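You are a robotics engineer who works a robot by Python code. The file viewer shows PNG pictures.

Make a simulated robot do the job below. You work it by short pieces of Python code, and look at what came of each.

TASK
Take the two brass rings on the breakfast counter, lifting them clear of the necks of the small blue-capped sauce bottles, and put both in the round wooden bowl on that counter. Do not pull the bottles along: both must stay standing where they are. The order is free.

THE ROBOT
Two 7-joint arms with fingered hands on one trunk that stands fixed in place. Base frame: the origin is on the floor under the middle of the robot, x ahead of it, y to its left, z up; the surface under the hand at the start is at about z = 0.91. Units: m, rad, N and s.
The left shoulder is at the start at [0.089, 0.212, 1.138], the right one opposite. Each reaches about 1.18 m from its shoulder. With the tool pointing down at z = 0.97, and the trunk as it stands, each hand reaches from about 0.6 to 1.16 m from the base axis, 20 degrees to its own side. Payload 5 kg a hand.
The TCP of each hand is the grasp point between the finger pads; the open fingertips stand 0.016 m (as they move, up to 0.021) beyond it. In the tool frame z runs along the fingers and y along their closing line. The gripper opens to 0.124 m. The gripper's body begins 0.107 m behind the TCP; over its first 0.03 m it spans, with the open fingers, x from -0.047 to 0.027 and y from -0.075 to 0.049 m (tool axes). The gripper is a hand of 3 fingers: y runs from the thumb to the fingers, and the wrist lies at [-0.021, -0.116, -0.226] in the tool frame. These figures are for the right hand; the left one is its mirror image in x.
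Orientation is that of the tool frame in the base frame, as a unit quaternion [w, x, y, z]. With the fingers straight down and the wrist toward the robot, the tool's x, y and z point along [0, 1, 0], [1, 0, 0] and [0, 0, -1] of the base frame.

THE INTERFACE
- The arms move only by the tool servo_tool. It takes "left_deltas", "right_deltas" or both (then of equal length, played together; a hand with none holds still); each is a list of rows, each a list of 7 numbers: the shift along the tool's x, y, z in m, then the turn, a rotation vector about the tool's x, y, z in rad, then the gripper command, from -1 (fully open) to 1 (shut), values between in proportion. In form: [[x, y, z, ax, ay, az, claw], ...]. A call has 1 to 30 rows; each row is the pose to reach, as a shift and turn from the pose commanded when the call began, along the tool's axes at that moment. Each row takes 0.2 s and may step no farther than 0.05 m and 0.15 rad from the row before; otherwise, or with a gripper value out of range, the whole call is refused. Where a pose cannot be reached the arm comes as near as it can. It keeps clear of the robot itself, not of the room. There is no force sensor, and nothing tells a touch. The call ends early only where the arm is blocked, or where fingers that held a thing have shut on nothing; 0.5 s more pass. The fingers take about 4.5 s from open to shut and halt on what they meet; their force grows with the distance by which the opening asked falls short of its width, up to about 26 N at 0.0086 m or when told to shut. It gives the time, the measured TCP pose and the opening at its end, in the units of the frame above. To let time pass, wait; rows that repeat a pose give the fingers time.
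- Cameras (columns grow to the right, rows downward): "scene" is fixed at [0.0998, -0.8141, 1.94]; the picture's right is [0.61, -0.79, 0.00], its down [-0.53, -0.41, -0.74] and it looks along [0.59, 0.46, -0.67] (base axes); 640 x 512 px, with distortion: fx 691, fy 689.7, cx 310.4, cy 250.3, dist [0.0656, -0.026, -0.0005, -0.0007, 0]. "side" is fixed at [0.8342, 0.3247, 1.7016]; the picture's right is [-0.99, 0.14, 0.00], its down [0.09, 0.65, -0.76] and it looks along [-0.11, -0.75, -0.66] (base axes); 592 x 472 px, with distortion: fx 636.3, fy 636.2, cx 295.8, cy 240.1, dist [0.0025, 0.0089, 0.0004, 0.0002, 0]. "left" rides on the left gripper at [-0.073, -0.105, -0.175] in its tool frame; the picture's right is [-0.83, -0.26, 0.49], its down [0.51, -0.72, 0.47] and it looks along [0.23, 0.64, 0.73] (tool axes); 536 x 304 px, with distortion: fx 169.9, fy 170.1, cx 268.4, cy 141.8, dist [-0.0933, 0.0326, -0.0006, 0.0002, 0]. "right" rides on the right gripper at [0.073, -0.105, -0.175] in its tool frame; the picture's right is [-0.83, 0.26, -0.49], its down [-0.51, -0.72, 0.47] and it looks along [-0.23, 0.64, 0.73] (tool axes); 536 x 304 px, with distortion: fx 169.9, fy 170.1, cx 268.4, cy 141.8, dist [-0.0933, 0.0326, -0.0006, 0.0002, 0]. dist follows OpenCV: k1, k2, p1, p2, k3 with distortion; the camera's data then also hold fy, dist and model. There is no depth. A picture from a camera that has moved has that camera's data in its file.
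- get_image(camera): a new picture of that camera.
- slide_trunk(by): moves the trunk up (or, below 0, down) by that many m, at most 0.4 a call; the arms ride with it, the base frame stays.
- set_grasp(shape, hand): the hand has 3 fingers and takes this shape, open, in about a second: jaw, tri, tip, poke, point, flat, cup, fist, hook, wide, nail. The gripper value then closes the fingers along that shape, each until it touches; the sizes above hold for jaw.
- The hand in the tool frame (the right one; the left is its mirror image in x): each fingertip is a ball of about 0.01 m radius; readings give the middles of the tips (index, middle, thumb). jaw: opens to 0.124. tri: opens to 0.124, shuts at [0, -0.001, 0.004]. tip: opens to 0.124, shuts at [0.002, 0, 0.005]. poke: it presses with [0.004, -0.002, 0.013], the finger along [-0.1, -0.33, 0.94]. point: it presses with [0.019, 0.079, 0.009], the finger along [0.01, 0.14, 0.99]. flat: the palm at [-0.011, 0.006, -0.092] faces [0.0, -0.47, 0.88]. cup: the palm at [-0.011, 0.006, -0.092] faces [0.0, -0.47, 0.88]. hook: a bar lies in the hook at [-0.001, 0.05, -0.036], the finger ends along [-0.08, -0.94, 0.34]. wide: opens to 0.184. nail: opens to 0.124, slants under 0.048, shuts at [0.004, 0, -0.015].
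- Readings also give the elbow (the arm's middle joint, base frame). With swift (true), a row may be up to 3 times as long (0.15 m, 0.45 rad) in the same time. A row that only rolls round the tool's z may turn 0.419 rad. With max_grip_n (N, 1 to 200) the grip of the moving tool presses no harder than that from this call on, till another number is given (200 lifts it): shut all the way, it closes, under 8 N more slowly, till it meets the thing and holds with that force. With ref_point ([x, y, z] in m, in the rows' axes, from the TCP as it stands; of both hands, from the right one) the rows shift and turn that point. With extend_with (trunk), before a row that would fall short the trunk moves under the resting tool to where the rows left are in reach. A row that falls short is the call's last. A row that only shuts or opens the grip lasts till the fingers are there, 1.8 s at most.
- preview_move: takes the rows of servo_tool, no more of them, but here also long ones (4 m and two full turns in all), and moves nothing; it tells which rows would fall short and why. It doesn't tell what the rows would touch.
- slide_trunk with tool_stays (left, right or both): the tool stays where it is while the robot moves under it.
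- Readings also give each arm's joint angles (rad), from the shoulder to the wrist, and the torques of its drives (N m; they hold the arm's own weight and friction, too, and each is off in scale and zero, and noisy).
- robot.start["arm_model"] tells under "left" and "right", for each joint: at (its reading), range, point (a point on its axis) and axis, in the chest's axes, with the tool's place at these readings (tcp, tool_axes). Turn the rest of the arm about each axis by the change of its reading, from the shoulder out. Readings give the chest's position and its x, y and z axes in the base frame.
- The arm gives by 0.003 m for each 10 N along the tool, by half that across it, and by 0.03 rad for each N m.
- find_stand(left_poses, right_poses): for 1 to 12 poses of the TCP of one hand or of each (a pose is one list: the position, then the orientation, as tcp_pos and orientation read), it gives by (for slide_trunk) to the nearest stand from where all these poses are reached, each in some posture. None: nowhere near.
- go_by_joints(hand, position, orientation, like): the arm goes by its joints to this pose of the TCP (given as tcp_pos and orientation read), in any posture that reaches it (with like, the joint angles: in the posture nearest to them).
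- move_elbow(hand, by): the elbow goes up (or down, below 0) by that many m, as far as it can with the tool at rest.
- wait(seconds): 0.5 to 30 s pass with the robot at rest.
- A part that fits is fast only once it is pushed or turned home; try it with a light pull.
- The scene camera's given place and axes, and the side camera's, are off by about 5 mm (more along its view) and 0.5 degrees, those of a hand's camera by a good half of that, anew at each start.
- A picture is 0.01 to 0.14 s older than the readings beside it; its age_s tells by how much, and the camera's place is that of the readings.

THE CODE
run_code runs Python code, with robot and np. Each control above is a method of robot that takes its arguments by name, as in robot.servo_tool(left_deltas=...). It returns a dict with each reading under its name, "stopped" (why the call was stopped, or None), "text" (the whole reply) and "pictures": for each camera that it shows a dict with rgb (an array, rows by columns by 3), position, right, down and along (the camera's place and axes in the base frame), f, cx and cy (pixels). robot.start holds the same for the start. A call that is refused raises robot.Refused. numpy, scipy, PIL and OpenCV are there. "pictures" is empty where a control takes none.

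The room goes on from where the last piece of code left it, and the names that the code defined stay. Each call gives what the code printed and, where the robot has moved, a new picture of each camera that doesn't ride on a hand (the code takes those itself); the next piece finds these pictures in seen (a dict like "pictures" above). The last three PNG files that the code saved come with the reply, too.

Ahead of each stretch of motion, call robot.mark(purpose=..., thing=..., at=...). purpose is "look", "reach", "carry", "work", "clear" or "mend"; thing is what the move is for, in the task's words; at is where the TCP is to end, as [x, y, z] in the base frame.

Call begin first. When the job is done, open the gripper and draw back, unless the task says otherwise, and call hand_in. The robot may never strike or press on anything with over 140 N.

Request:
begin()

```text
The code runs in /workdir/runs/start0.
t: 0.0
left_tcp_pos: [0.7081, 0.0233, 1.2686]
left_orientation: [0.0, 0.707, 0.707, 0.0]
left_width: 0.1236
left_shape: jaw
left_fingertips: [[-0.0086, 0.0717, 0.0041], [0.0162, 0.0707, 0.0053], [-0.0005, -0.072, 0.0025]]
left_joint angles: [2.522, 0.543, -1.246, 1.77, 1.367, -1.787, 1.166]
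left_joint torques: [38.4, -6.92, 12.69, -3.71, -1.21, 0.44, 0.03]
left_elbow: [0.485, 0.4305, 1.3022]
right_tcp_pos: [0.6215, -0.5551, 1.2266]
right_orientation: [0.0, 0.707, 0.707, 0.0]
right_width: 0.1234
right_shape: jaw
right_fingertips: [[0.0092, 0.0707, 0.0037], [-0.0154, 0.0722, 0.0049], [-0.0004, -0.0718, 0.0021]]
right_joint angles: [0.693, 1.84, 0.346, 1.782, 1.758, -1.321, 0.304]
right_joint torques: [16.95, 33.59, 19.67, -5.7, -0.39, 1.1, 0.06]
right_elbow: [0.1071, -0.6704, 1.278]
trunk travel left (down, up): [-0.33, 0.234]
chest position: [0.0734, -0.0007, 1.1491]
chest axes: [[0.8333, -0.0003, -0.5528], [0.0004, 1.0, 0.0], [0.5528, -0.0002, 0.8333]]
at 0 s; pictures: scene, side
```

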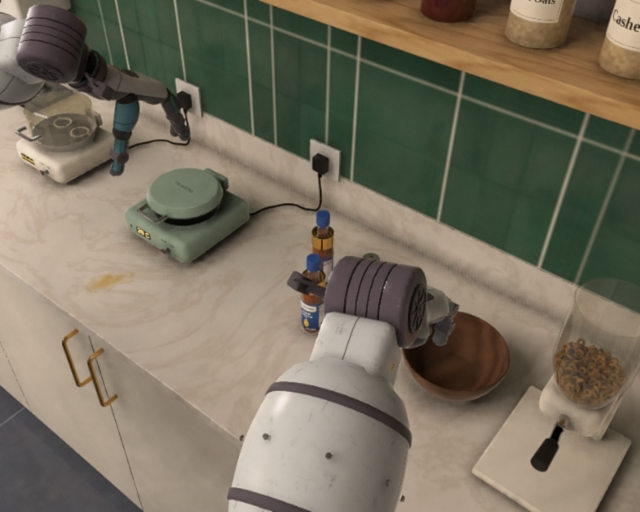

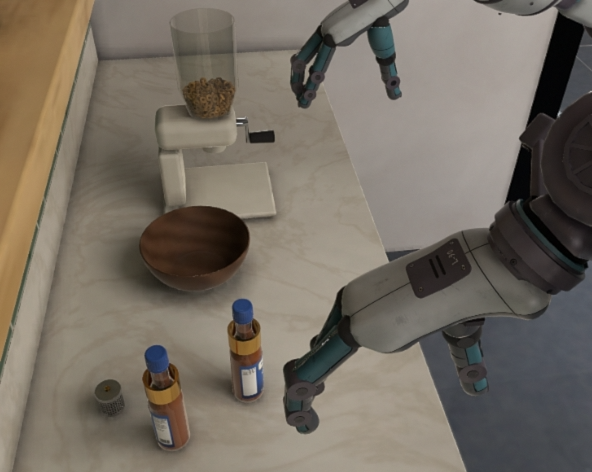

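```python
import cv2
from PIL import Image
P=robot.start['pictures']
print(P.keys())
for k,v in P.items():
    print(k,{a:b for a,b in v.items() if a!='rgb'})
print(robot.start['arm_model'])
def crop(p,box,s,name):
    im=Image.fromarray(p['rgb']).crop(box); im=im.resize((im.width*s,im.height*s),Image.BICUBIC); im.save(name)
crop(P['side'],(80,280,300,472),5,'a.png')
crop(P['scene'],(270,190,400,350),6,'b.png')
L=robot.get_image(camera='left');R=robot.get_image(camera='right')
print(L['text'])
pl=L['pictures']['left'];pr=R['pictures']['right']
Image.fromarray(np.vstack([pl['rgb'],pr['rgb']])).resize((1072,1216),Image.BICUBIC).save('c.png')
```

```text
dict_keys(['scene', 'right', 'left', 'side'])
scene {'position': array([ 0.0998, -0.8141,  1.94  ]), 'right': array([ 0.6148, -0.7887,  0.    ]), 'down': array([-0.5264, -0.4104, -0.7446]), 'along': array([ 0.5872,  0.4578, -0.6675]), 'f': 691.0, 'cx': 310.4, 'cy': 250.3, 'fy': 689.7, 'dist': array([ 0.0656, -0.026 , -0.0005, -0.0007,  0.    ]), 'model': 'radial', 'age_s': 0.029}
right {'position': array([ 0.5167, -0.4801,  1.4005]), 'right': array([ 0.2603, -0.8305,  0.4925]), 'down': array([-0.7209, -0.5064, -0.4731]), 'along': array([ 0.6423, -0.232 , -0.7305]), 'f': 169.9, 'cx': 268.4, 'cy': 141.8, 'fy': 170.1, 'dist': array([-0.0933,  0.0326, -0.0006,  0.0002,  0.    ]), 'model': 'radial', 'age_s': 0.038}
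left {'position': array([ 0.6059, -0.0489,  1.443 ]), 'right': array([-0.2615, -0.83  , -0.4927]), 'down': array([-0.7218,  0.507 , -0.471 ]), 'along': array([ 0.6408,  0.2324, -0.7316]), 'f': 169.9, 'cx': 268.4, 'cy': 141.8, 'fy': 170.1, 'dist': array([-0.0933,  0.0326, -0.0006,  0.0002,  0.    ]), 'model': 'radial', 'age_s': 0.032}
side {'position': array([0.8342, 0.3247, 1.7016]), 'right': array([-0.99  ,  0.1409,  0.    ]), 'down': array([ 0.0924,  0.6492, -0.755 ]), 'along': array([-0.1064, -0.7475, -0.6557]), 'f': 636.3, 'cx': 295.8, 'cy': 240.1, 'fy': 636.2, 'dist': array([0.0025, 0.0089, 0.0004, 0.0002, 0.    ]), 'model': 'radial', 'age_s': 0.019}
{'left': {'at': [2.52235, 0.54227, -1.24529, 1.77046, 1.36694, -1.78809, 1.16658], 'range': [[-1.15192, 2.96706], [-0.40143, 2.56563], [-2.56563, 2.56563], [0.03491, 2.51327], [-2.86234, 2.86234], [-2.00713, 2.00713], [-3.00197, 3.00197]], 'point': [[0.02, 0.1279, 0.0], [0.02, 0.2117, 0.0], [0.0913, 0.2858, 0.1001], [0.2586, 0.4294, 0.3547], [0.2656, 0.315, 0.4447], [0.2429, 0.0454, 0.575], [0.2948, 0.0454, 0.5567]], 'axis': [[0.0, -1.0, 0.0], [-0.8144, 0.0, 0.5803], [-0.4971, -0.516, -0.6976], [0.8674, -0.2739, -0.4155], [0.0757, 0.8978, -0.4339], [-0.3061, -0.3932, -0.867], [-0.943, 0.0002, 0.3329]], 'slides': [False, False, False, False, False, False, False], 'tcp': [0.464, 0.024, 0.451], 'tool_axes': [[0.0003, 1.0, 0.0001], [0.8333, -0.0003, 0.5528], [0.5528, -0.0001, -0.8333]]}, 'right': {'at': [0.69255, 1.8394, 0.34505, 1.78181, 1.75755, -1.32174, 0.30404], 'range': [[-1.15192, 2.96706], [-0.40143, 2.56563], [-2.56563, 2.56563], [0.03491, 2.51327], [-2.86234, 2.86234], [-2.00713, 2.00713], [-3.00197, 3.00197]], 'point': [[0.02, -0.128, 0.0], [0.02, -0.2117, 0.0], [-0.0043, -0.3501, 0.0293], [-0.0426, -0.6698, 0.1283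], [0.0317, -0.662, 0.2536], [0.1938, -0.575, 0.4908], [0.2457, -0.575, 0.4726]], 'axis': [[0.0, -1.0, 0.0], [-0.7696, 0.0, -0.6386], [-0.1695, -0.9641, 0.2043], [-0.8397, 0.2498, 0.4822], [0.54, 0.2898, 0.7902], [0.0993, -0.9542, 0.2821], [0.9431, -0.0002, -0.3326]], 'slides': [False, False, False, False, False, False, False], 'tcp': [0.415, -0.5536, 0.367], 'tool_axes': [[0.0003, 1.0, 0.0003], [0.8332, -0.0004, 0.553], [0.553, 0.0001, -0.8332]]}}
taken
at 0 s; pictures: a.png, b.png, c.png
```

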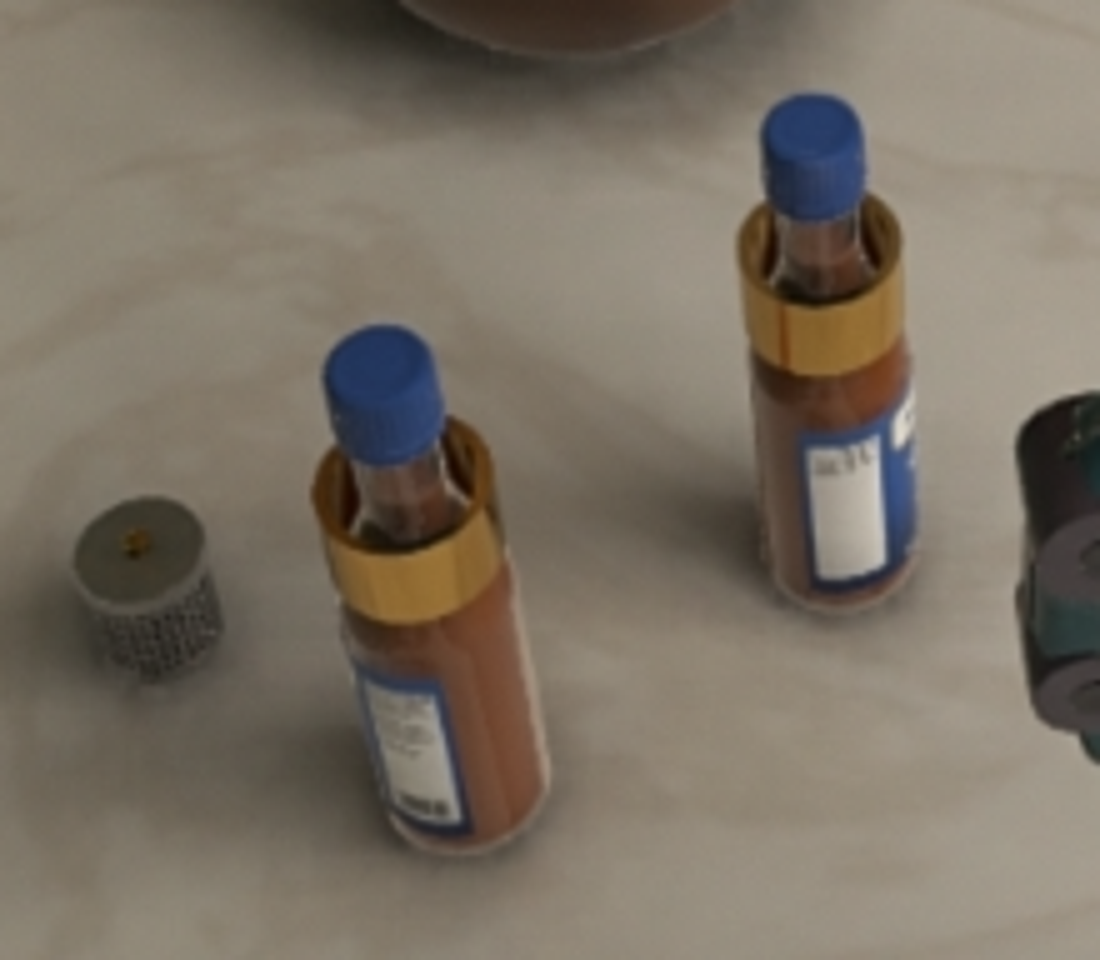

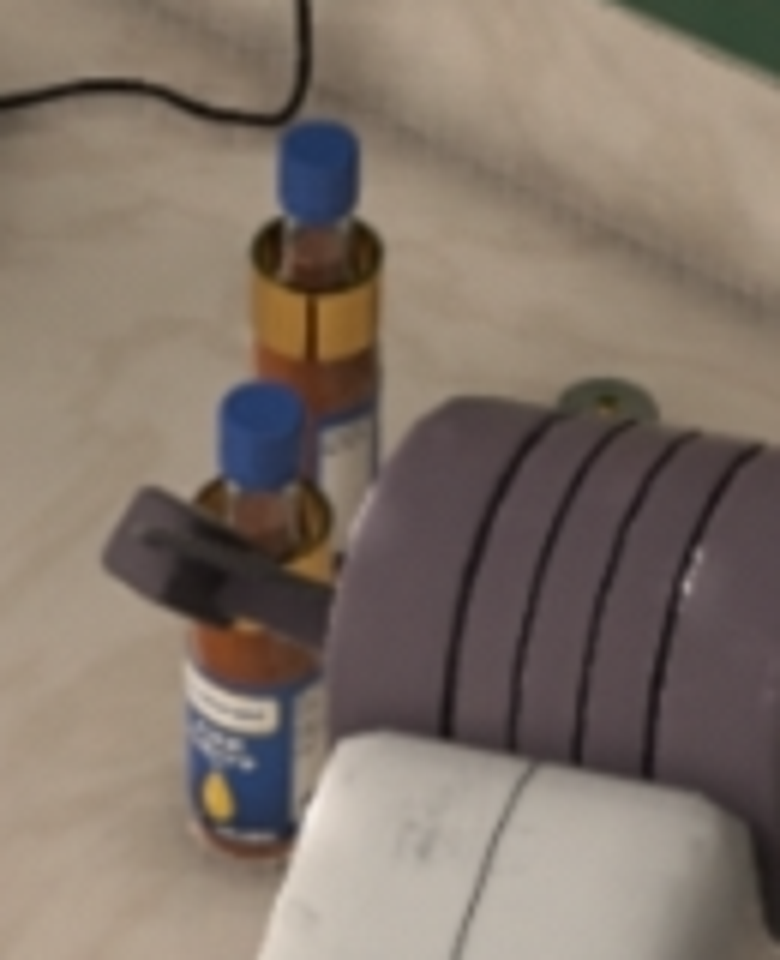

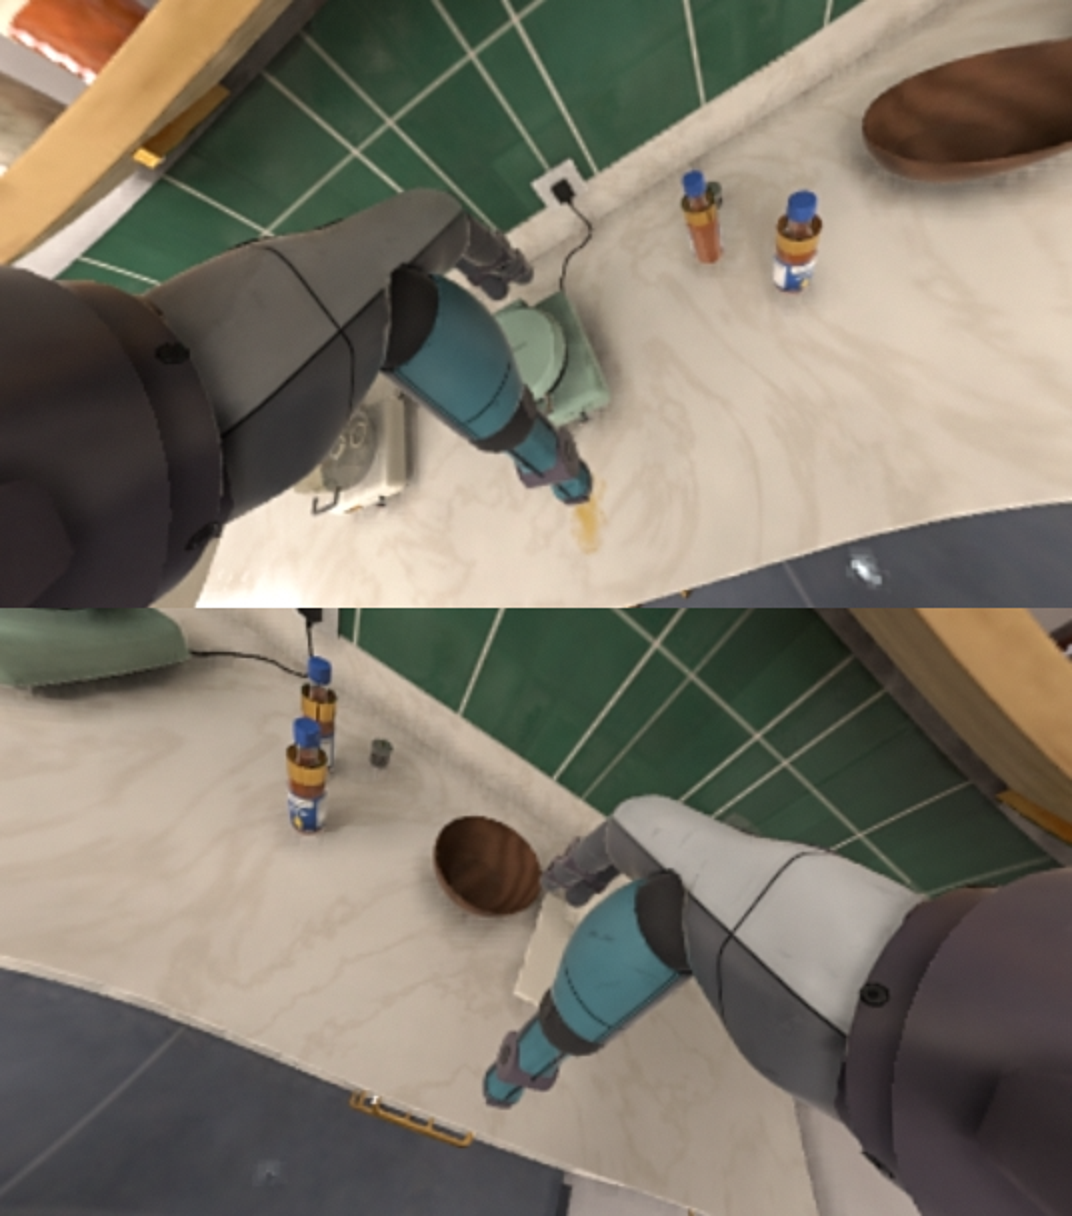

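```python
from scipy.spatial.transform import Rotation as Rot
from scipy.optimize import least_squares
def KD(p): return np.array([[p['f'],0,p['cx']],[0,p.get('fy',p['f']),p['cy']],[0,0,1]]),np.array(p['dist'],float)
def RC(p): return np.array([p['right'],p['down'],p['along']],float)
def ray(p,uv):
    K,D=KD(p); n=cv2.undistortPointsIter(np.array([[uv]],float),K,D,None,None,(3,100,1e-9))[0,0]
    d=RC(p).T@np.array([n[0],n[1],1]); return np.array(p['position']),d/np.linalg.norm(d)
def proj(p,X):
    X=np.atleast_2d(np.array(X,float)); K,D=KD(p)
    c=(X-p['position'])@RC(p).T
    return cv2.projectPoints(c.reshape(-1,1,3),np.zeros(3),np.zeros(3),K,D)[0].reshape(-1,2)
def tri(obs):
    A=np.zeros((3,3));b=np.zeros(3)
    for p,uv in obs:
        o,d=ray(p,uv);M=np.eye(3)-np.outer(d,d);A+=M;b+=M@o
    X=np.linalg.solve(A,b)
    return X,[np.round(proj(p,X)[0]-uv,1) for p,uv in obs]
def onz(p,uv,z):
    o,d=ray(p,uv);return o+d*(z-o[2])/d[2]
S,D,pl,pr=P['scene'],P['side'],pl,pr
def ca(x,y): return (80+x/5-.5,280+y/5-.5)
def cb(x,y): return (270+x/6-.5,190+y/6-.5)
print('far cap top',tri([(D,ca(380,364)),(S,cb(319,146))]))
print('near cap top',tri([(D,ca(812,127)),(S,cb(262,408))]))
print('far ring top',tri([(D,ca(404,483)),(S,cb(317,254))]))
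print('near ring top',tri([(D,ca(820,245)),(S,cb(261,520))]))
print('knob',tri([(D,ca(136,542)),(S,cb(606,402))]))
crop(pl,(320,70,430,160),9,'a.png')
crop(pr,(120,10,290,170),6,'b.png')
crop(D,(120,190,280,310),6,'c.png')
```

```text
far cap top (array([ 0.93594131, -0.18838653,  1.09597965]), [array([-2.7, -1.8]), array([-1.7,  1.2])])
near cap top (array([ 0.82593962, -0.25084243,  1.09628127]), [array([-2.1, -1.3]), array([-1.6,  1. ])])
far ring top (array([ 0.93646837, -0.18792391,  1.04971066]), [array([-2.6, -1.6]), array([-1.6,  1.1])])
near ring top (array([ 0.82605101, -0.25089597,  1.04965736]), [array([-1.8, -1.1]), array([-1.4,  0.8])])
knob (array([ 1.02455945, -0.25090149,  0.95569807]), [array([-1.8, -1.2]), array([-1.1,  0.9])])
at 0 s; pictures: a.png, b.png, c.png
```

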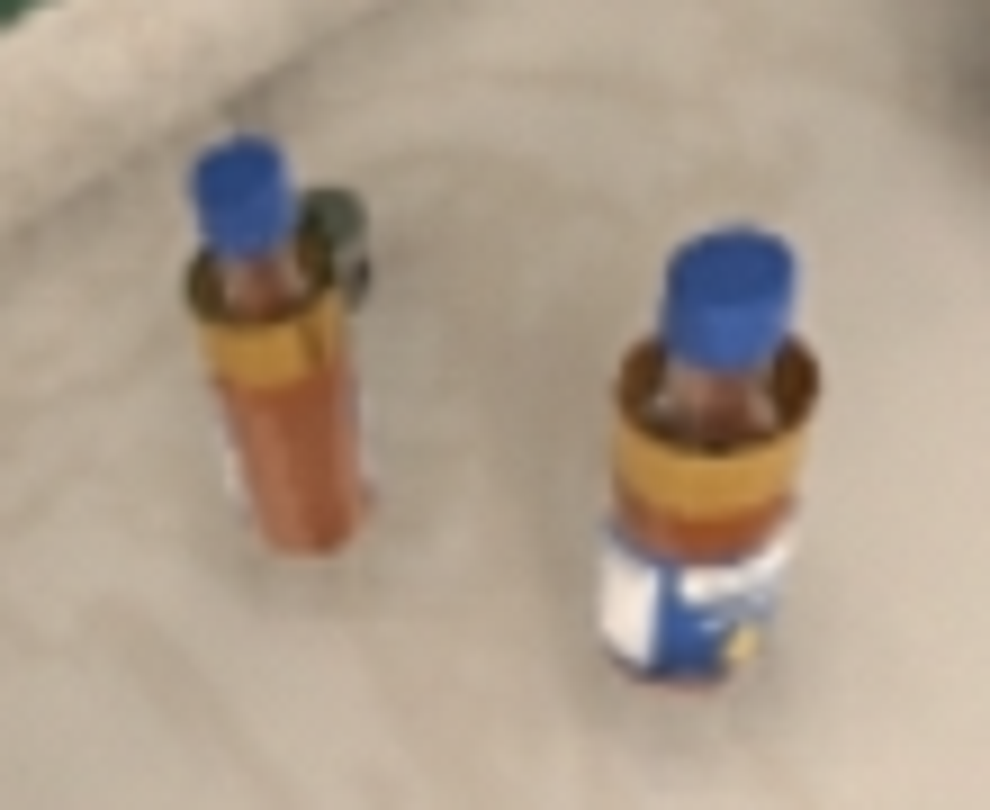

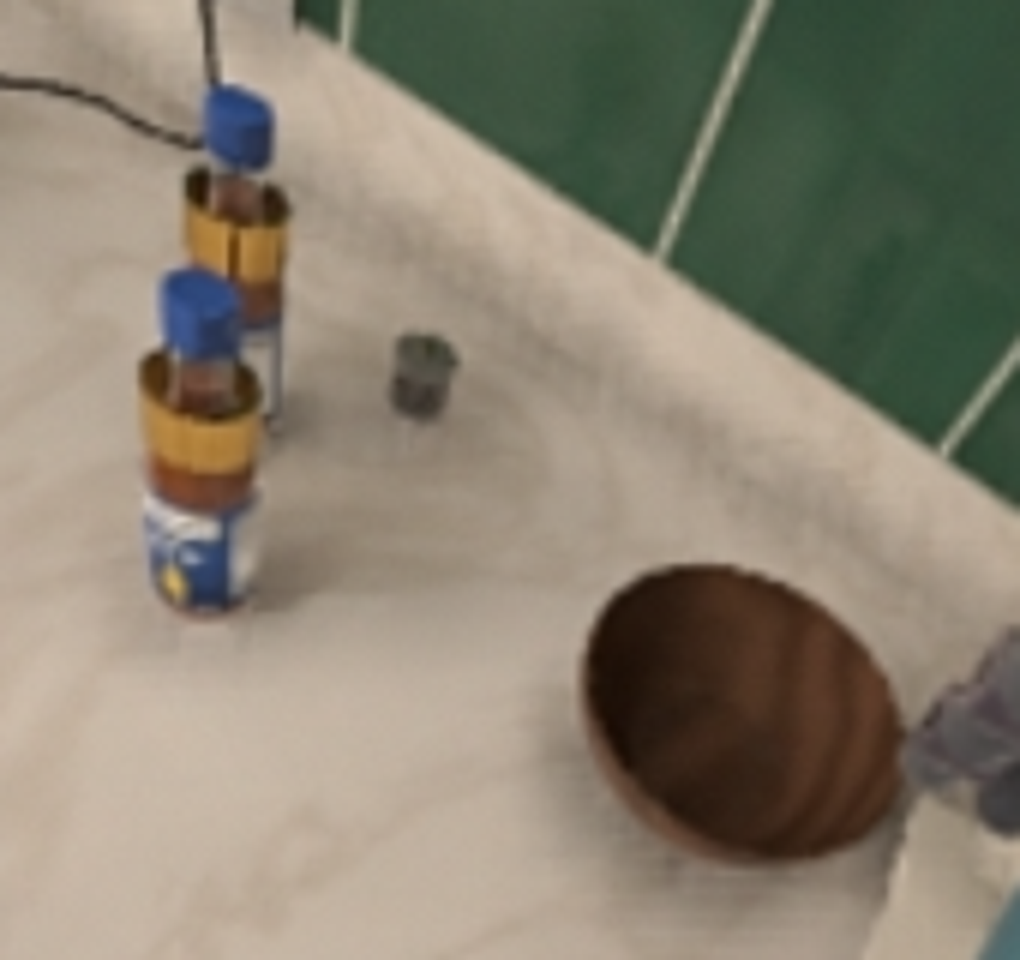

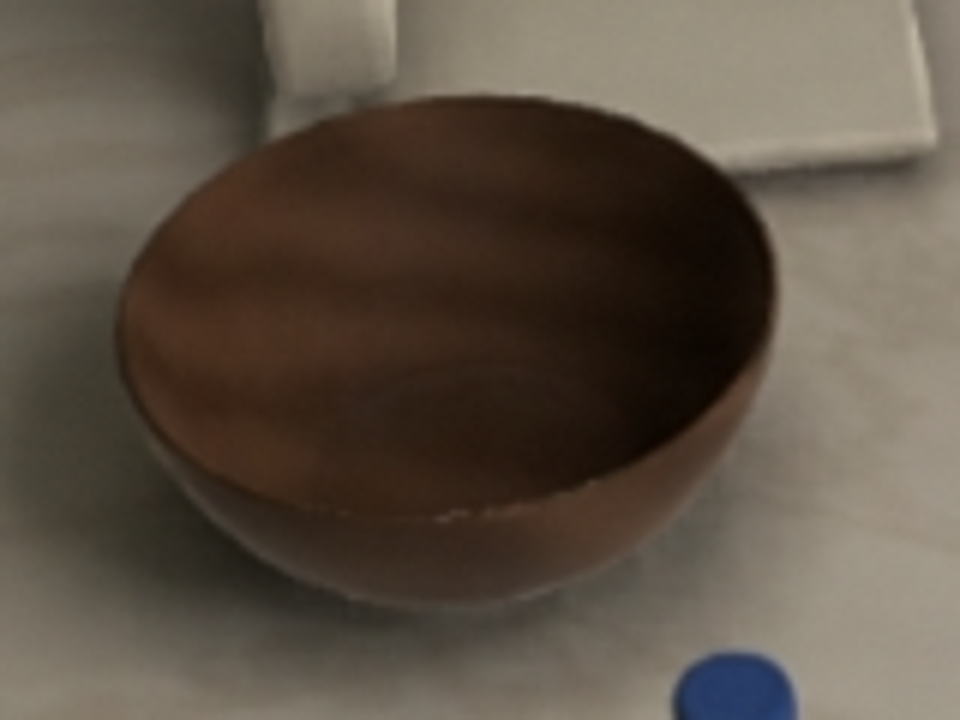

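```python
def cl(x,y): return (320+x/9-.5,70+y/9-.5)
def cr(x,y): return (120+x/6-.5,10+y/6-.5)
def cc(x,y): return (120+x/6-.5,190+y/6-.5)
obs={
'fcap':[('D',ca(380,364)),('S',cb(319,146)),('L',cl(238,168)),('R',cr(240,105))],
'ncap':[('D',ca(812,127)),('S',cb(262,408)),('L',cl(733,268)),('R',cr(200,291))],
'fring':[('D',ca(404,483)),('S',cb(317,254)),('L',cl(260,275)),('R',cr(238,195))],
'nring':[('D',ca(820,245)),('S',cb(261,520)),('L',cl(719,388)),('R',cr(201,385))],
'knob':[('D',ca(136,542)),('S',cb(606,402)),('R',cr(427,350))],
}
cams={'D':D,'S':S,'L':pl,'R':pr}
for k,o in obs.items():
    print(k,tri([(cams[c],uv) for c,uv in o]))
    if len(o)==4: print('   hands',tri([(cams[c],uv) for c,uv in o[2:]]))
def Rq(q): return Rot.from_quat([q[1],q[2],q[3],q[0]])
def tips(r,h): return np.array(r[h+'_tcp_pos'])+Rq(r[h+'_orientation']).apply(np.array(r[h+'_fingertips']))
def draw(p,pts,box,s,name,lines=[]):
    im=Image.fromarray(p['rgb']).crop(box); im=np.array(im.resize((im.width*s,im.height*s),Image.BICUBIC))
    f=lambda X:((proj(p,X)+.5-np.array(box[:2]))*s)
    if len(pts):
        for u in f(pts): cv2.circle(im,tuple(int(a) for a in u),3,(255,0,0),-1)
    for l in lines: cv2.polylines(im,[np.round(f(l)).astype(np.int32)],False,(0,255,0),1)
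    if name: Image.fromarray(im).save(name)
    return im
st=robot.start
T=np.vstack([tips(st,'left'),tips(st,'right')])
draw(D,T,(270,0,430,130),6,'a.png');draw(D,T,(270,300,510,450),5,'b.png');draw(S,T,(90,80,210,190),7,'c.png')
```

```text
fcap (array([ 0.93375962, -0.18757065,  1.09423707]), [array([-0.7, -0.5]), array([-2.7,  2.3]), array([-0.7, -1. ]), array([ 1.3, -0.1])])
   hands (array([ 0.92941335, -0.18686434,  1.09465041]), [array([-0. , -0.1]), array([-0. ,  0.1])])
ncap (array([ 0.82304328, -0.25096221,  1.094094  ]), [array([ 0.2, -0.5]), array([-2.5,  2.8]), array([-1.2, -1.6]), array([ 1. , -0.5])])
   hands (array([ 0.81932438, -0.25051171,  1.09358614]), [array([-0.1, -0.4]), array([-0.3,  0.3])])
fring (array([ 0.93411599, -0.18693094,  1.04837914]), [array([-0.5, -0.5]), array([-2.7,  2. ]), array([-0.7, -1.3]), array([1. , 0.3])])
   hands (array([ 0.92952702, -0.18615765,  1.04942042]), [array([-0.1, -0.5]), array([-0.3,  0.3])])
nring (array([ 0.82288054, -0.25103642,  1.04745916]), [array([ 0.6, -0.4]), array([-2.4,  2.7]), array([-1.2, -1.8]), array([ 0.8, -0.4])])
   hands (array([ 0.81894746, -0.25060428,  1.04705907]), [array([-0.2, -0.6]), array([-0.4,  0.4])])
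knob (array([ 1.0232569 , -0.2498509 ,  0.95430073]), [array([-0.7, -0.1]), array([-1.9,  1.5]), array([ 1.1, -0.5])])
at 0 s; pictures: a.png, b.png, c.png
```

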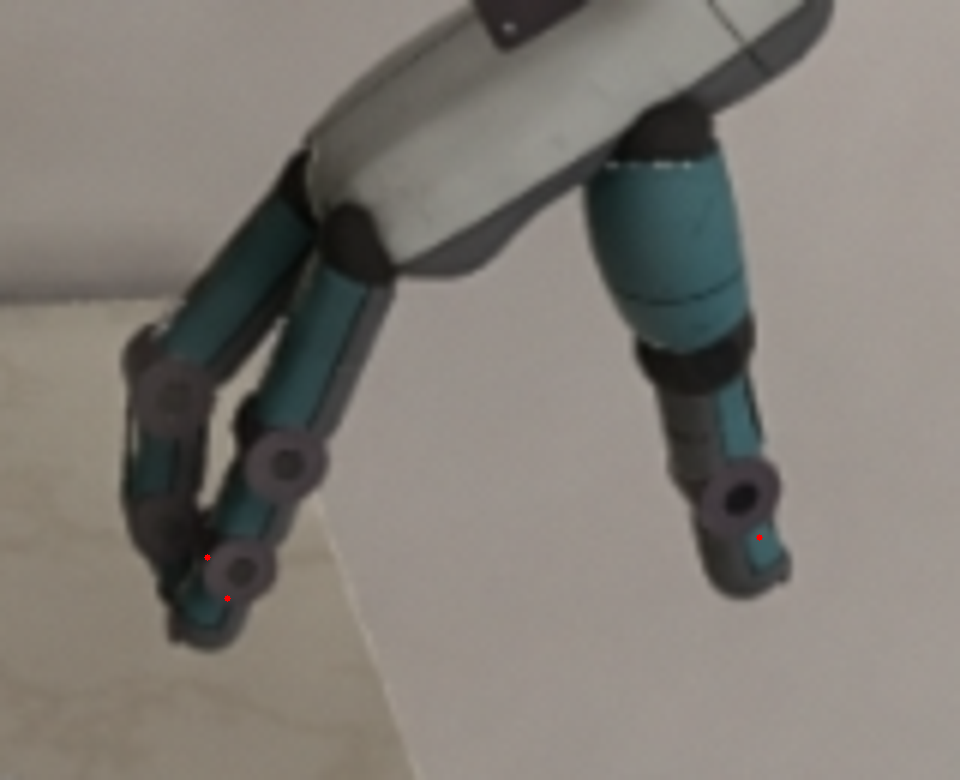

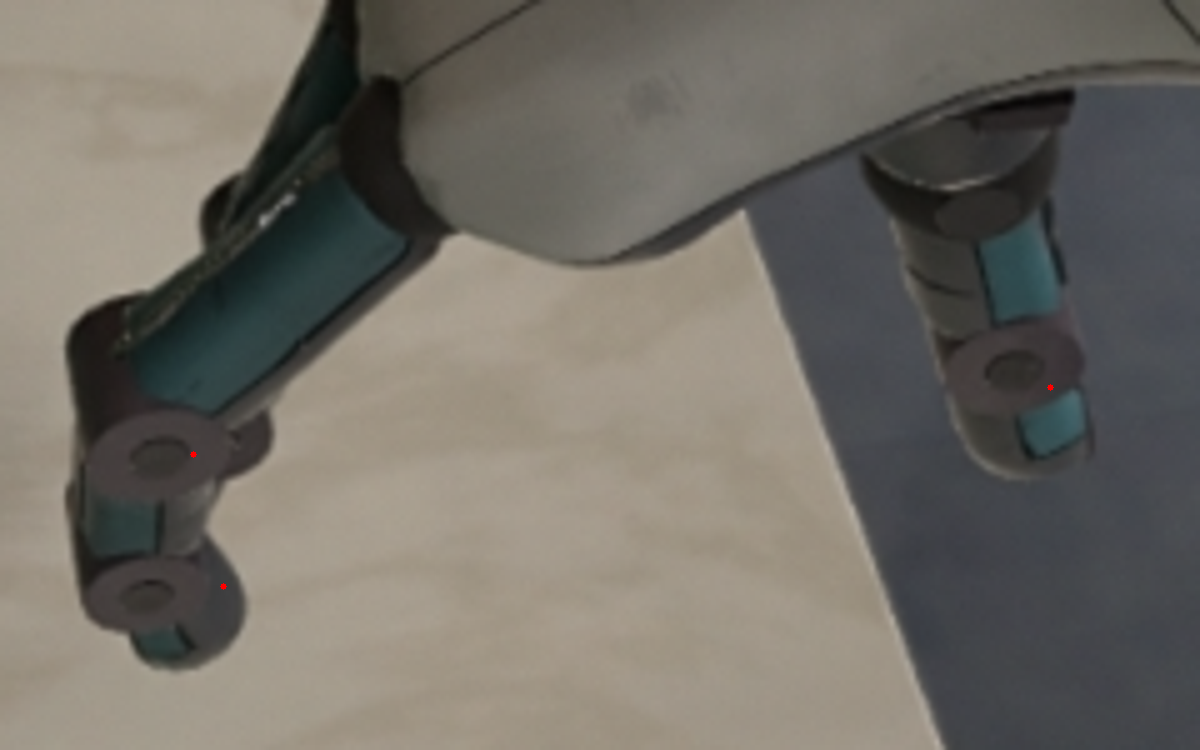

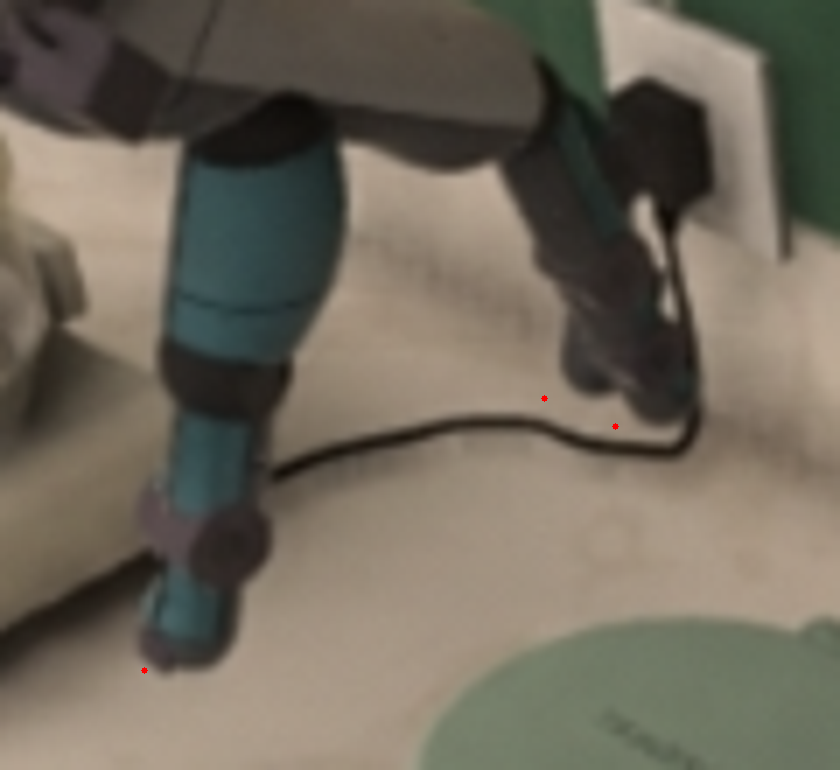

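```python
def adj(p,x):
    q=dict(p);R=Rot.from_rotvec(x[3:6]).as_matrix()@RC(p)
    U,_,Vt=np.linalg.svd(R);R=U@Vt
    q['position']=np.array(p['position'])+RC(p).T@x[:3];q['right'],q['down'],q['along']=R;return q
def cx(box,s): return lambda x,y:(box[0]+x/s-.5,box[1]+y/s-.5)
a_=cx((270,0),6);b_=cx((270,300),5);c_=cx((90,80),7)
known=[('D',D,T[5],a_(742,562),1.),('D',D,T[3],a_(210,613),1.),('D',D,T[2],b_(1022,420),1.5),('D',D,T[1],b_(187,610),1.5),
('S',S,T[2],c_(195,628),1.),('S',S,T[0],c_(660,385),1.),('S',S,T[1],c_(595,357),1.)]
OB={k:[(c,cams[c],uv) for c,uv in o] for k,o in obs.items()}
def BA():
    names=list(OB);cn='DSLR'
    def res(x):
        r=[];cp={c:x[6*i:6*i+6] for i,c in enumerate(cn)}
        for c in cn:
            k=1 if c in 'DS' else .55
            r+=list(cp[c]/(k*np.array([.004,.004,.007,.007,.007,.007])))
        for j,n in enumerate(names):
            X=x[24+3*j:27+3*j]
            for c,p,uv in OB[n]: r+=list((proj(adj(p,cp[c]),X)[0]-uv)/(.5 if c in 'DS' else .4))
        for c,p,X,uv,s in known: r+=list((proj(adj(p,cp[c]),X)[0]-uv)/s)
        return np.array(r)
    x0=np.concatenate([np.zeros(24)]+[tri([(p,uv) for c,p,uv in OB[n]])[0] for n in names])
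    s=least_squares(res,x0,x_scale=.005,diff_step=None)
    cov=np.linalg.inv(s.jac.T@s.jac)
    print('cost',s.cost,len(s.fun))
    X={}
    for j,n in enumerate(names):
        X[n]=s.x[24+3*j:27+3*j];print(n,X[n].round(4),np.sqrt(np.diag(cov))[24+3*j:27+3*j].round(4))
    return {c:s.x[6*i:6*i+6] for i,c in enumerate(cn)},X
CP,X=BA();print(CP)
D2,S2,L2,R2=[adj(cams[c],CP[c]) for c in 'DSLR']
def circ(c,r,n=60): t=np.linspace(0,2*np.pi,n);return np.array(c)+r*np.c_[np.cos(t),np.sin(t),0*t]
# bowl rim
rimD=[cc(*u) for u in [(117,330),(160,220),(280,135),(470,95),(640,128),(745,200),(778,285),(740,385),(600,482),(450,517),(290,508),(170,440)]]
rimR=[cr(*u) for u in [(582,680),(615,600),(700,563),(800,595),(875,675),(885,815),(780,858),(670,820),(605,745)]]
def res(x): return [np.linalg.norm(onz(p,u,x[2])[:2]-x[:2])-x[3] for p,us in((D2,rimD),(R2,rimR)) for u in us]
s=least_squares(res,[.9,-.5,.98,.09]);print('bowl',s.x,np.round(s.fun,4));bowl=s.x
ls=[]
for b in 'fn':
    c=X[b+'ring'];ls+=[circ(c,.0225),circ(c-[0,0,.026],.0225),circ(X[b+'cap'],.013),circ([c[0],c[1],.91],.0225)]
draw(D2,[],(80,280,300,472),5,'a.png',ls)
draw(S2,[],(270,190,530,410),4,'b.png',ls+[circ(bowl[:3],bowl[3]),circ([bowl[0],bowl[1],.917],.035)])
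draw(D2,[],(120,190,280,310),6,'c.png',[circ(bowl[:3],bowl[3]),circ([bowl[0],bowl[1],.917],.035)])
```

```text
cost 8.245672038907014 76
fcap [ 0.9256 -0.1879  1.0963] [0.0014 0.0013 0.0017]
ncap [ 0.8163 -0.2516  1.0963] [0.0011 0.0013 0.0015]
fring [ 0.9258 -0.1873  1.0507] [0.0015 0.0013 0.0018]
nring [ 0.816  -0.2518  1.0499] [0.0012 0.0013 0.0017]
knob [ 1.0133 -0.2498  0.9568] [0.002  0.0016 0.0024]
{'D': array([ 0.00207361, -0.00232044,  0.0016005 , -0.00183846, -0.00458345,
        0.0075703 ]), 'S': array([-0.00129401,  0.00191138, -0.00256446,  0.00415456,  0.00589995,
        0.012267  ]), 'L': array([ 0.00123966, -0.00052746, -0.00128794,  0.00071111, -0.00205104,
        0.00168262]), 'R': array([-0.00069717,  0.00040856, -0.00105055,  0.00091718,  0.00060171,
        0.00115566])}
bowl [ 0.88205842 -0.52009014  0.98808065  0.09251858] [ 0.0013  0.0025  0.0024  0.0013 -0.0012 -0.0001  0.0008  0.0002 -0.0012
 -0.0012  0.001   0.0001  0.0013 -0.0013  0.0015 -0.0014 -0.0057 -0.0003
 -0.0004  0.0007 -0.0004]
at 0 s; pictures: a.png, b.png, c.png
```

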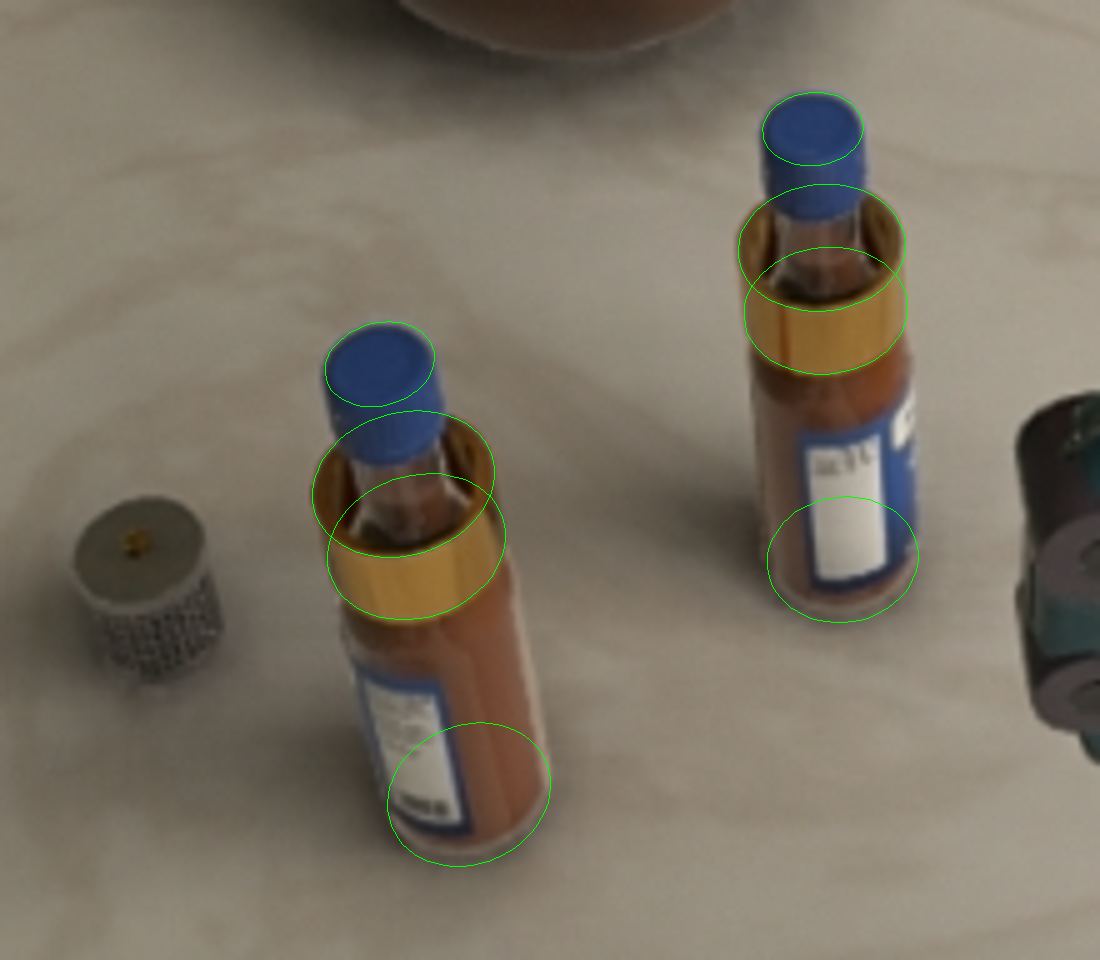

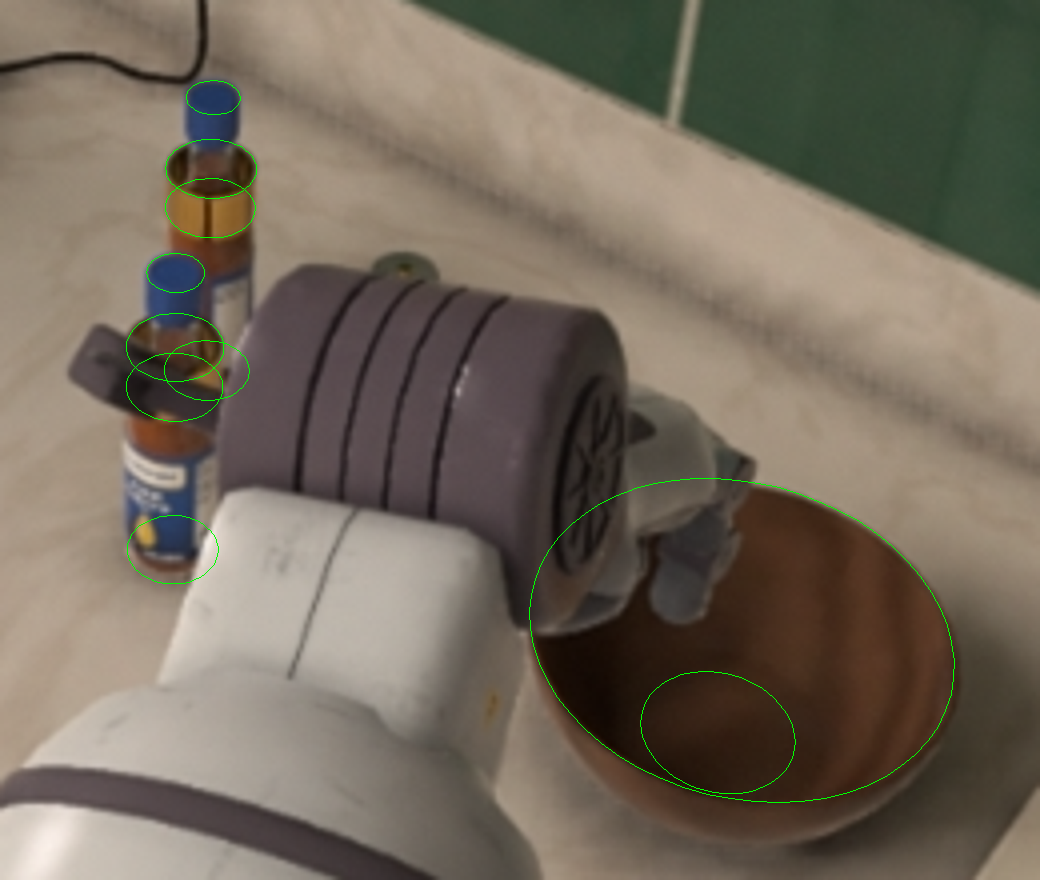

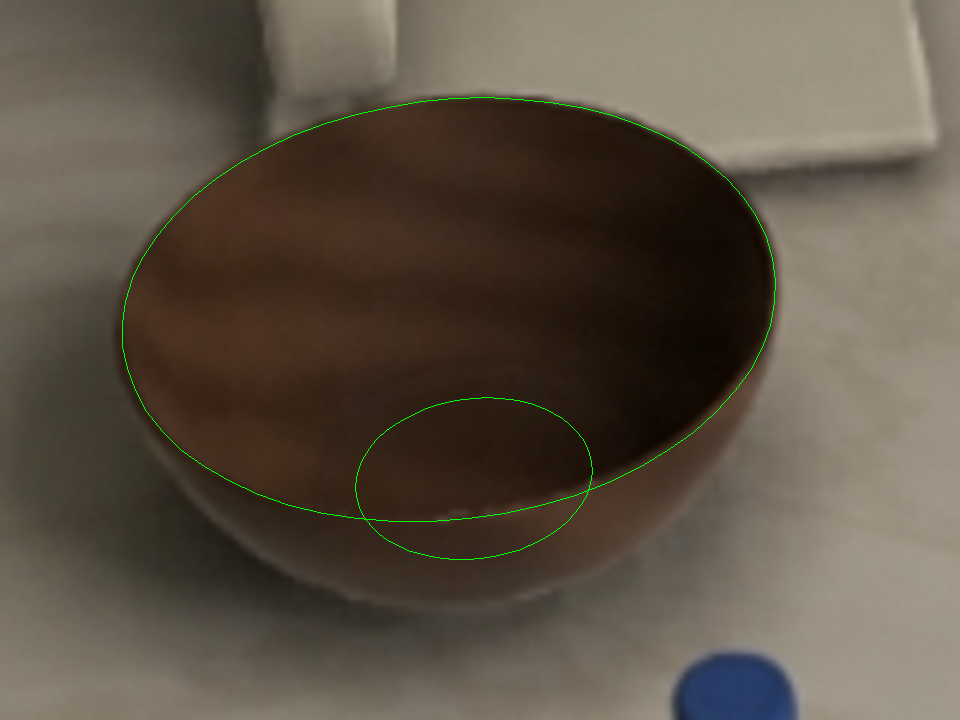

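```python
crop(S,(240,0,640,200),3,'a.png');crop(D,(0,0,300,472),3,'b.png')
im=np.clip((D['rgb'][190:310,120:280]/255.)**.6*330,0,255).astype(np.uint8)
Image.fromarray(im).resize((960,720),Image.BICUBIC).save('c.png')
print('counter edge',[onz(D2,u,.91).round(3) for u in[(330,125),(385,255),(465,470)]],[onz(S2,u,.91).round(3) for u in[(0,262),(235,440)]])
print('back',[onz(D2,u,.91).round(3) for u in[(100,62),(20,460)]])
print('disp',[onz(D2,u,.925).round(3) for u in[(275,212),(268,163)]],[onz(S2,u,.925).round(3) for u in[(473,470),(531,387)]])
print('crank',tri([(D2,(274,136)),(S2,(540,463))]),'top',tri([(D2,(202,22)),(S2,(610,305))]))
```

```text
counter edge [array([ 0.556, -0.992,  0.91 ]), array([ 0.539, -0.52 ,  0.91 ]), array([ 0.538, -0.086,  0.91 ])] [array([0.541, 0.387, 0.91 ]), array([ 0.534, -0.308,  0.91 ])]
back [array([ 1.134, -1.408,  0.91 ]), array([ 1.131, -0.182,  0.91 ])]
disp [array([ 0.729, -0.655,  0.925]), array([ 0.724, -0.827,  0.925])] [array([ 0.729, -0.652,  0.925]), array([ 0.94 , -0.653,  0.925])]
crank (array([ 0.72064567, -0.73929221,  1.04751211]), [array([-0.7, -0.5]), array([-1. ,  0.7])]) top (array([ 0.83624962, -0.73129113,  1.27879072]), [array([1.1, 1.2]), array([ 1.5, -1.5])])
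at 0 s; pictures: a.png, b.png, c.png
```

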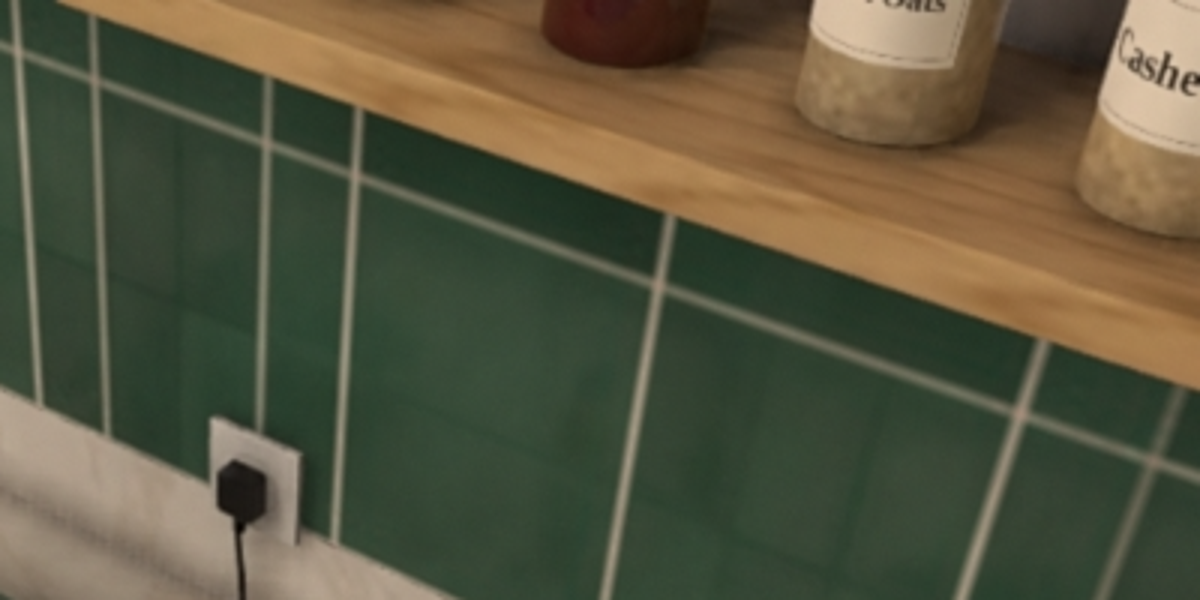

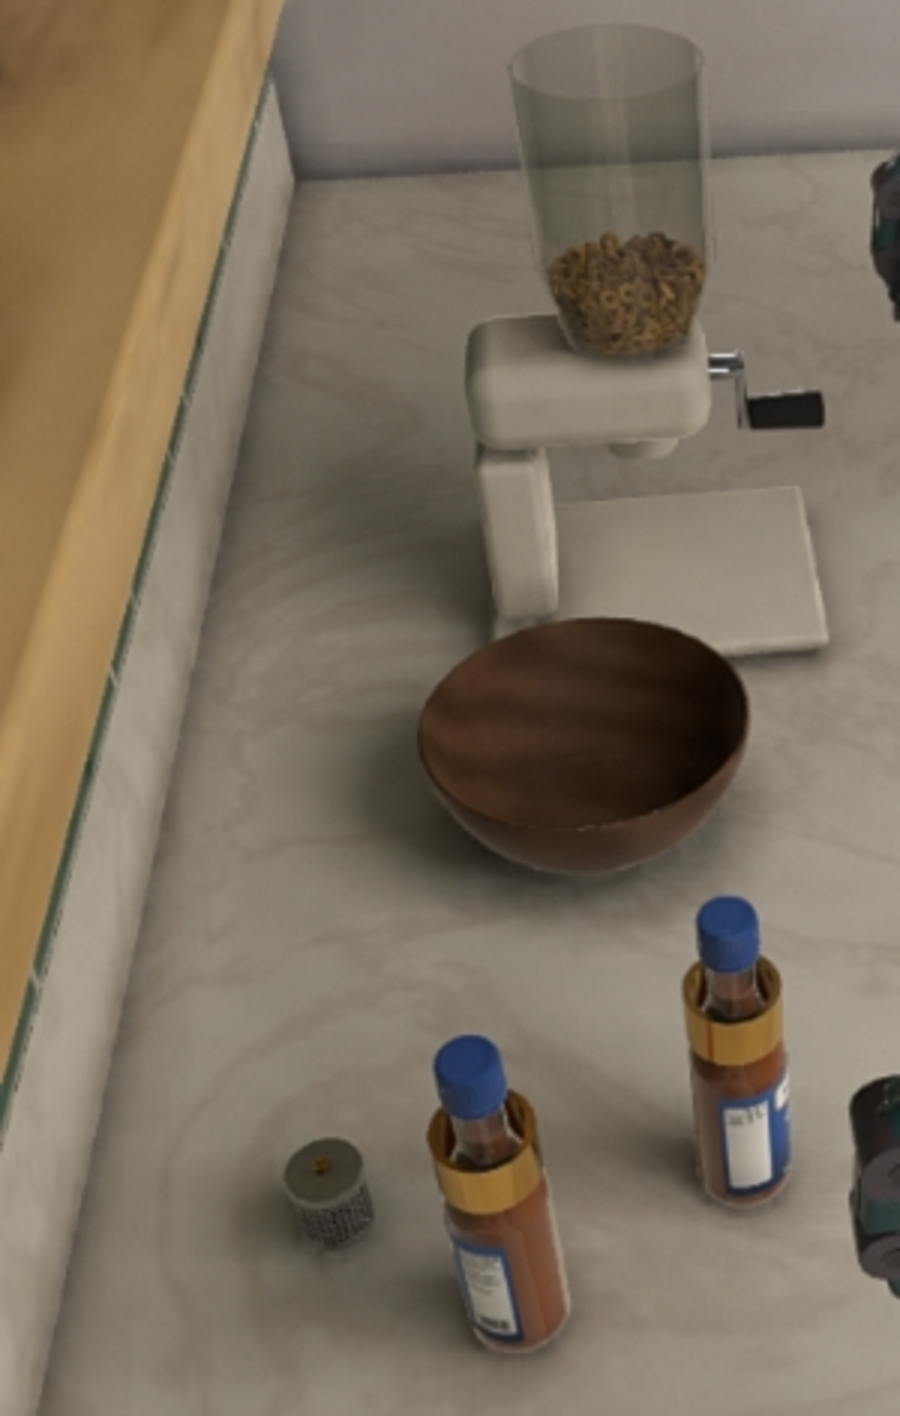

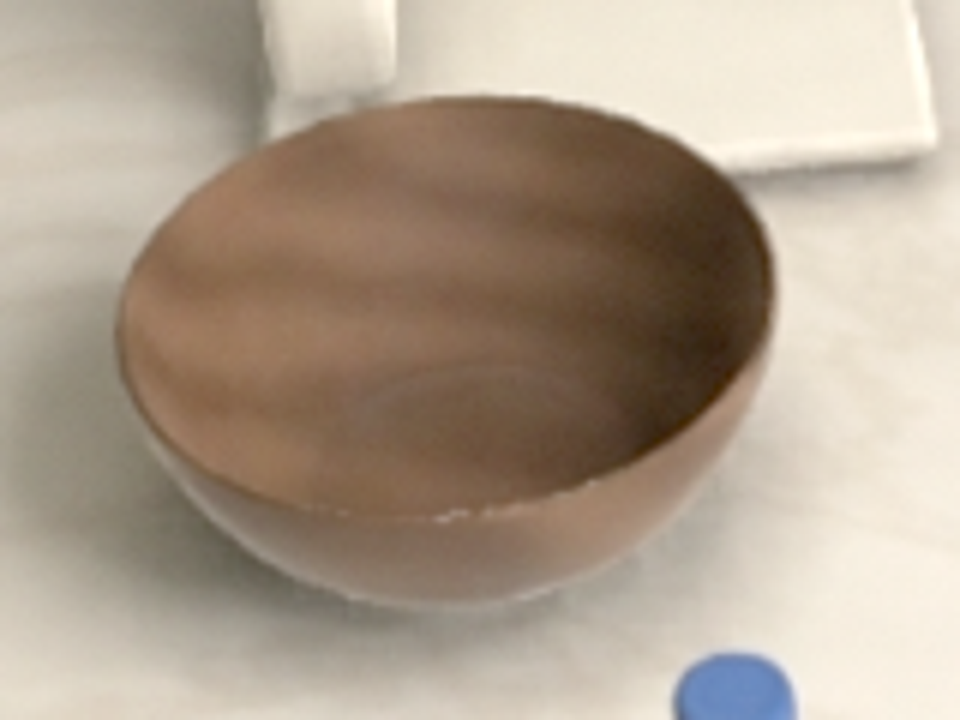

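```python
def res(x):
    r=[]
    for p,us in((S2,[(260,0),(640,129)]),(D2,[(90,22),(0,362)])):
        for u in us: r.append(onz(p,u,x[1])[0]-x[0])
    return r
s=least_squares(res,[.9,1.45]);print('shelf',s.x,s.fun)
R0=Rq([0,2**-.5,2**-.5,0])
cmd=np.array(st['right_tcp_pos'],float)
def claw(w): return float(np.clip(1-2*w/.124,-1,1))
def mkrows(pts,ws,start=None):
    start=cmd if start is None else start
    ws=np.broadcast_to(ws,len(pts))
    return [list(map(float,R0.inv().apply(np.array(p)-start)))+[0,0,0,claw(w)] for p,w in zip(pts,ws)]
pts=[[.815,-.248,1.14],[.815,-.248,1.042],[.815,-.248,1.14],[.88,-.54,1.06],[.88,-.54,.945],[.88,-.54,1.06],[.925,-.184,1.14],[.925,-.184,1.042],[.925,-.184,1.14],[.88,-.49,1.06],[.88,-.49,.945]]
print(robot.preview_move(right_deltas=mkrows(pts,.08))['text'])
prof=[(.04,.912),(.058,.925),(.071,.94),(.083,.96),(.0925,.988)]
ls=[circ([bowl[0],bowl[1],z],r) for r,z in prof]
draw(D2,[],(120,190,280,310),6,'a.png',ls);draw(S2,[],(390,300,530,420),6,'b.png',ls);draw(L2,[],(420,0,536,110),7,'c.png',ls)
```

```text
shelf [0.9366634  1.47092436] [ 0.00034754 -0.00034834 -0.0002532   0.000254  ]
every row is in reach
right fingertips at the last pose, as now bent (base frame): [[0.951, -0.48, 0.94], [0.952, -0.505, 0.939], [0.808, -0.489, 0.942]]
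at 0 s; pictures: scene, side, a.png, b.png, c.png
```

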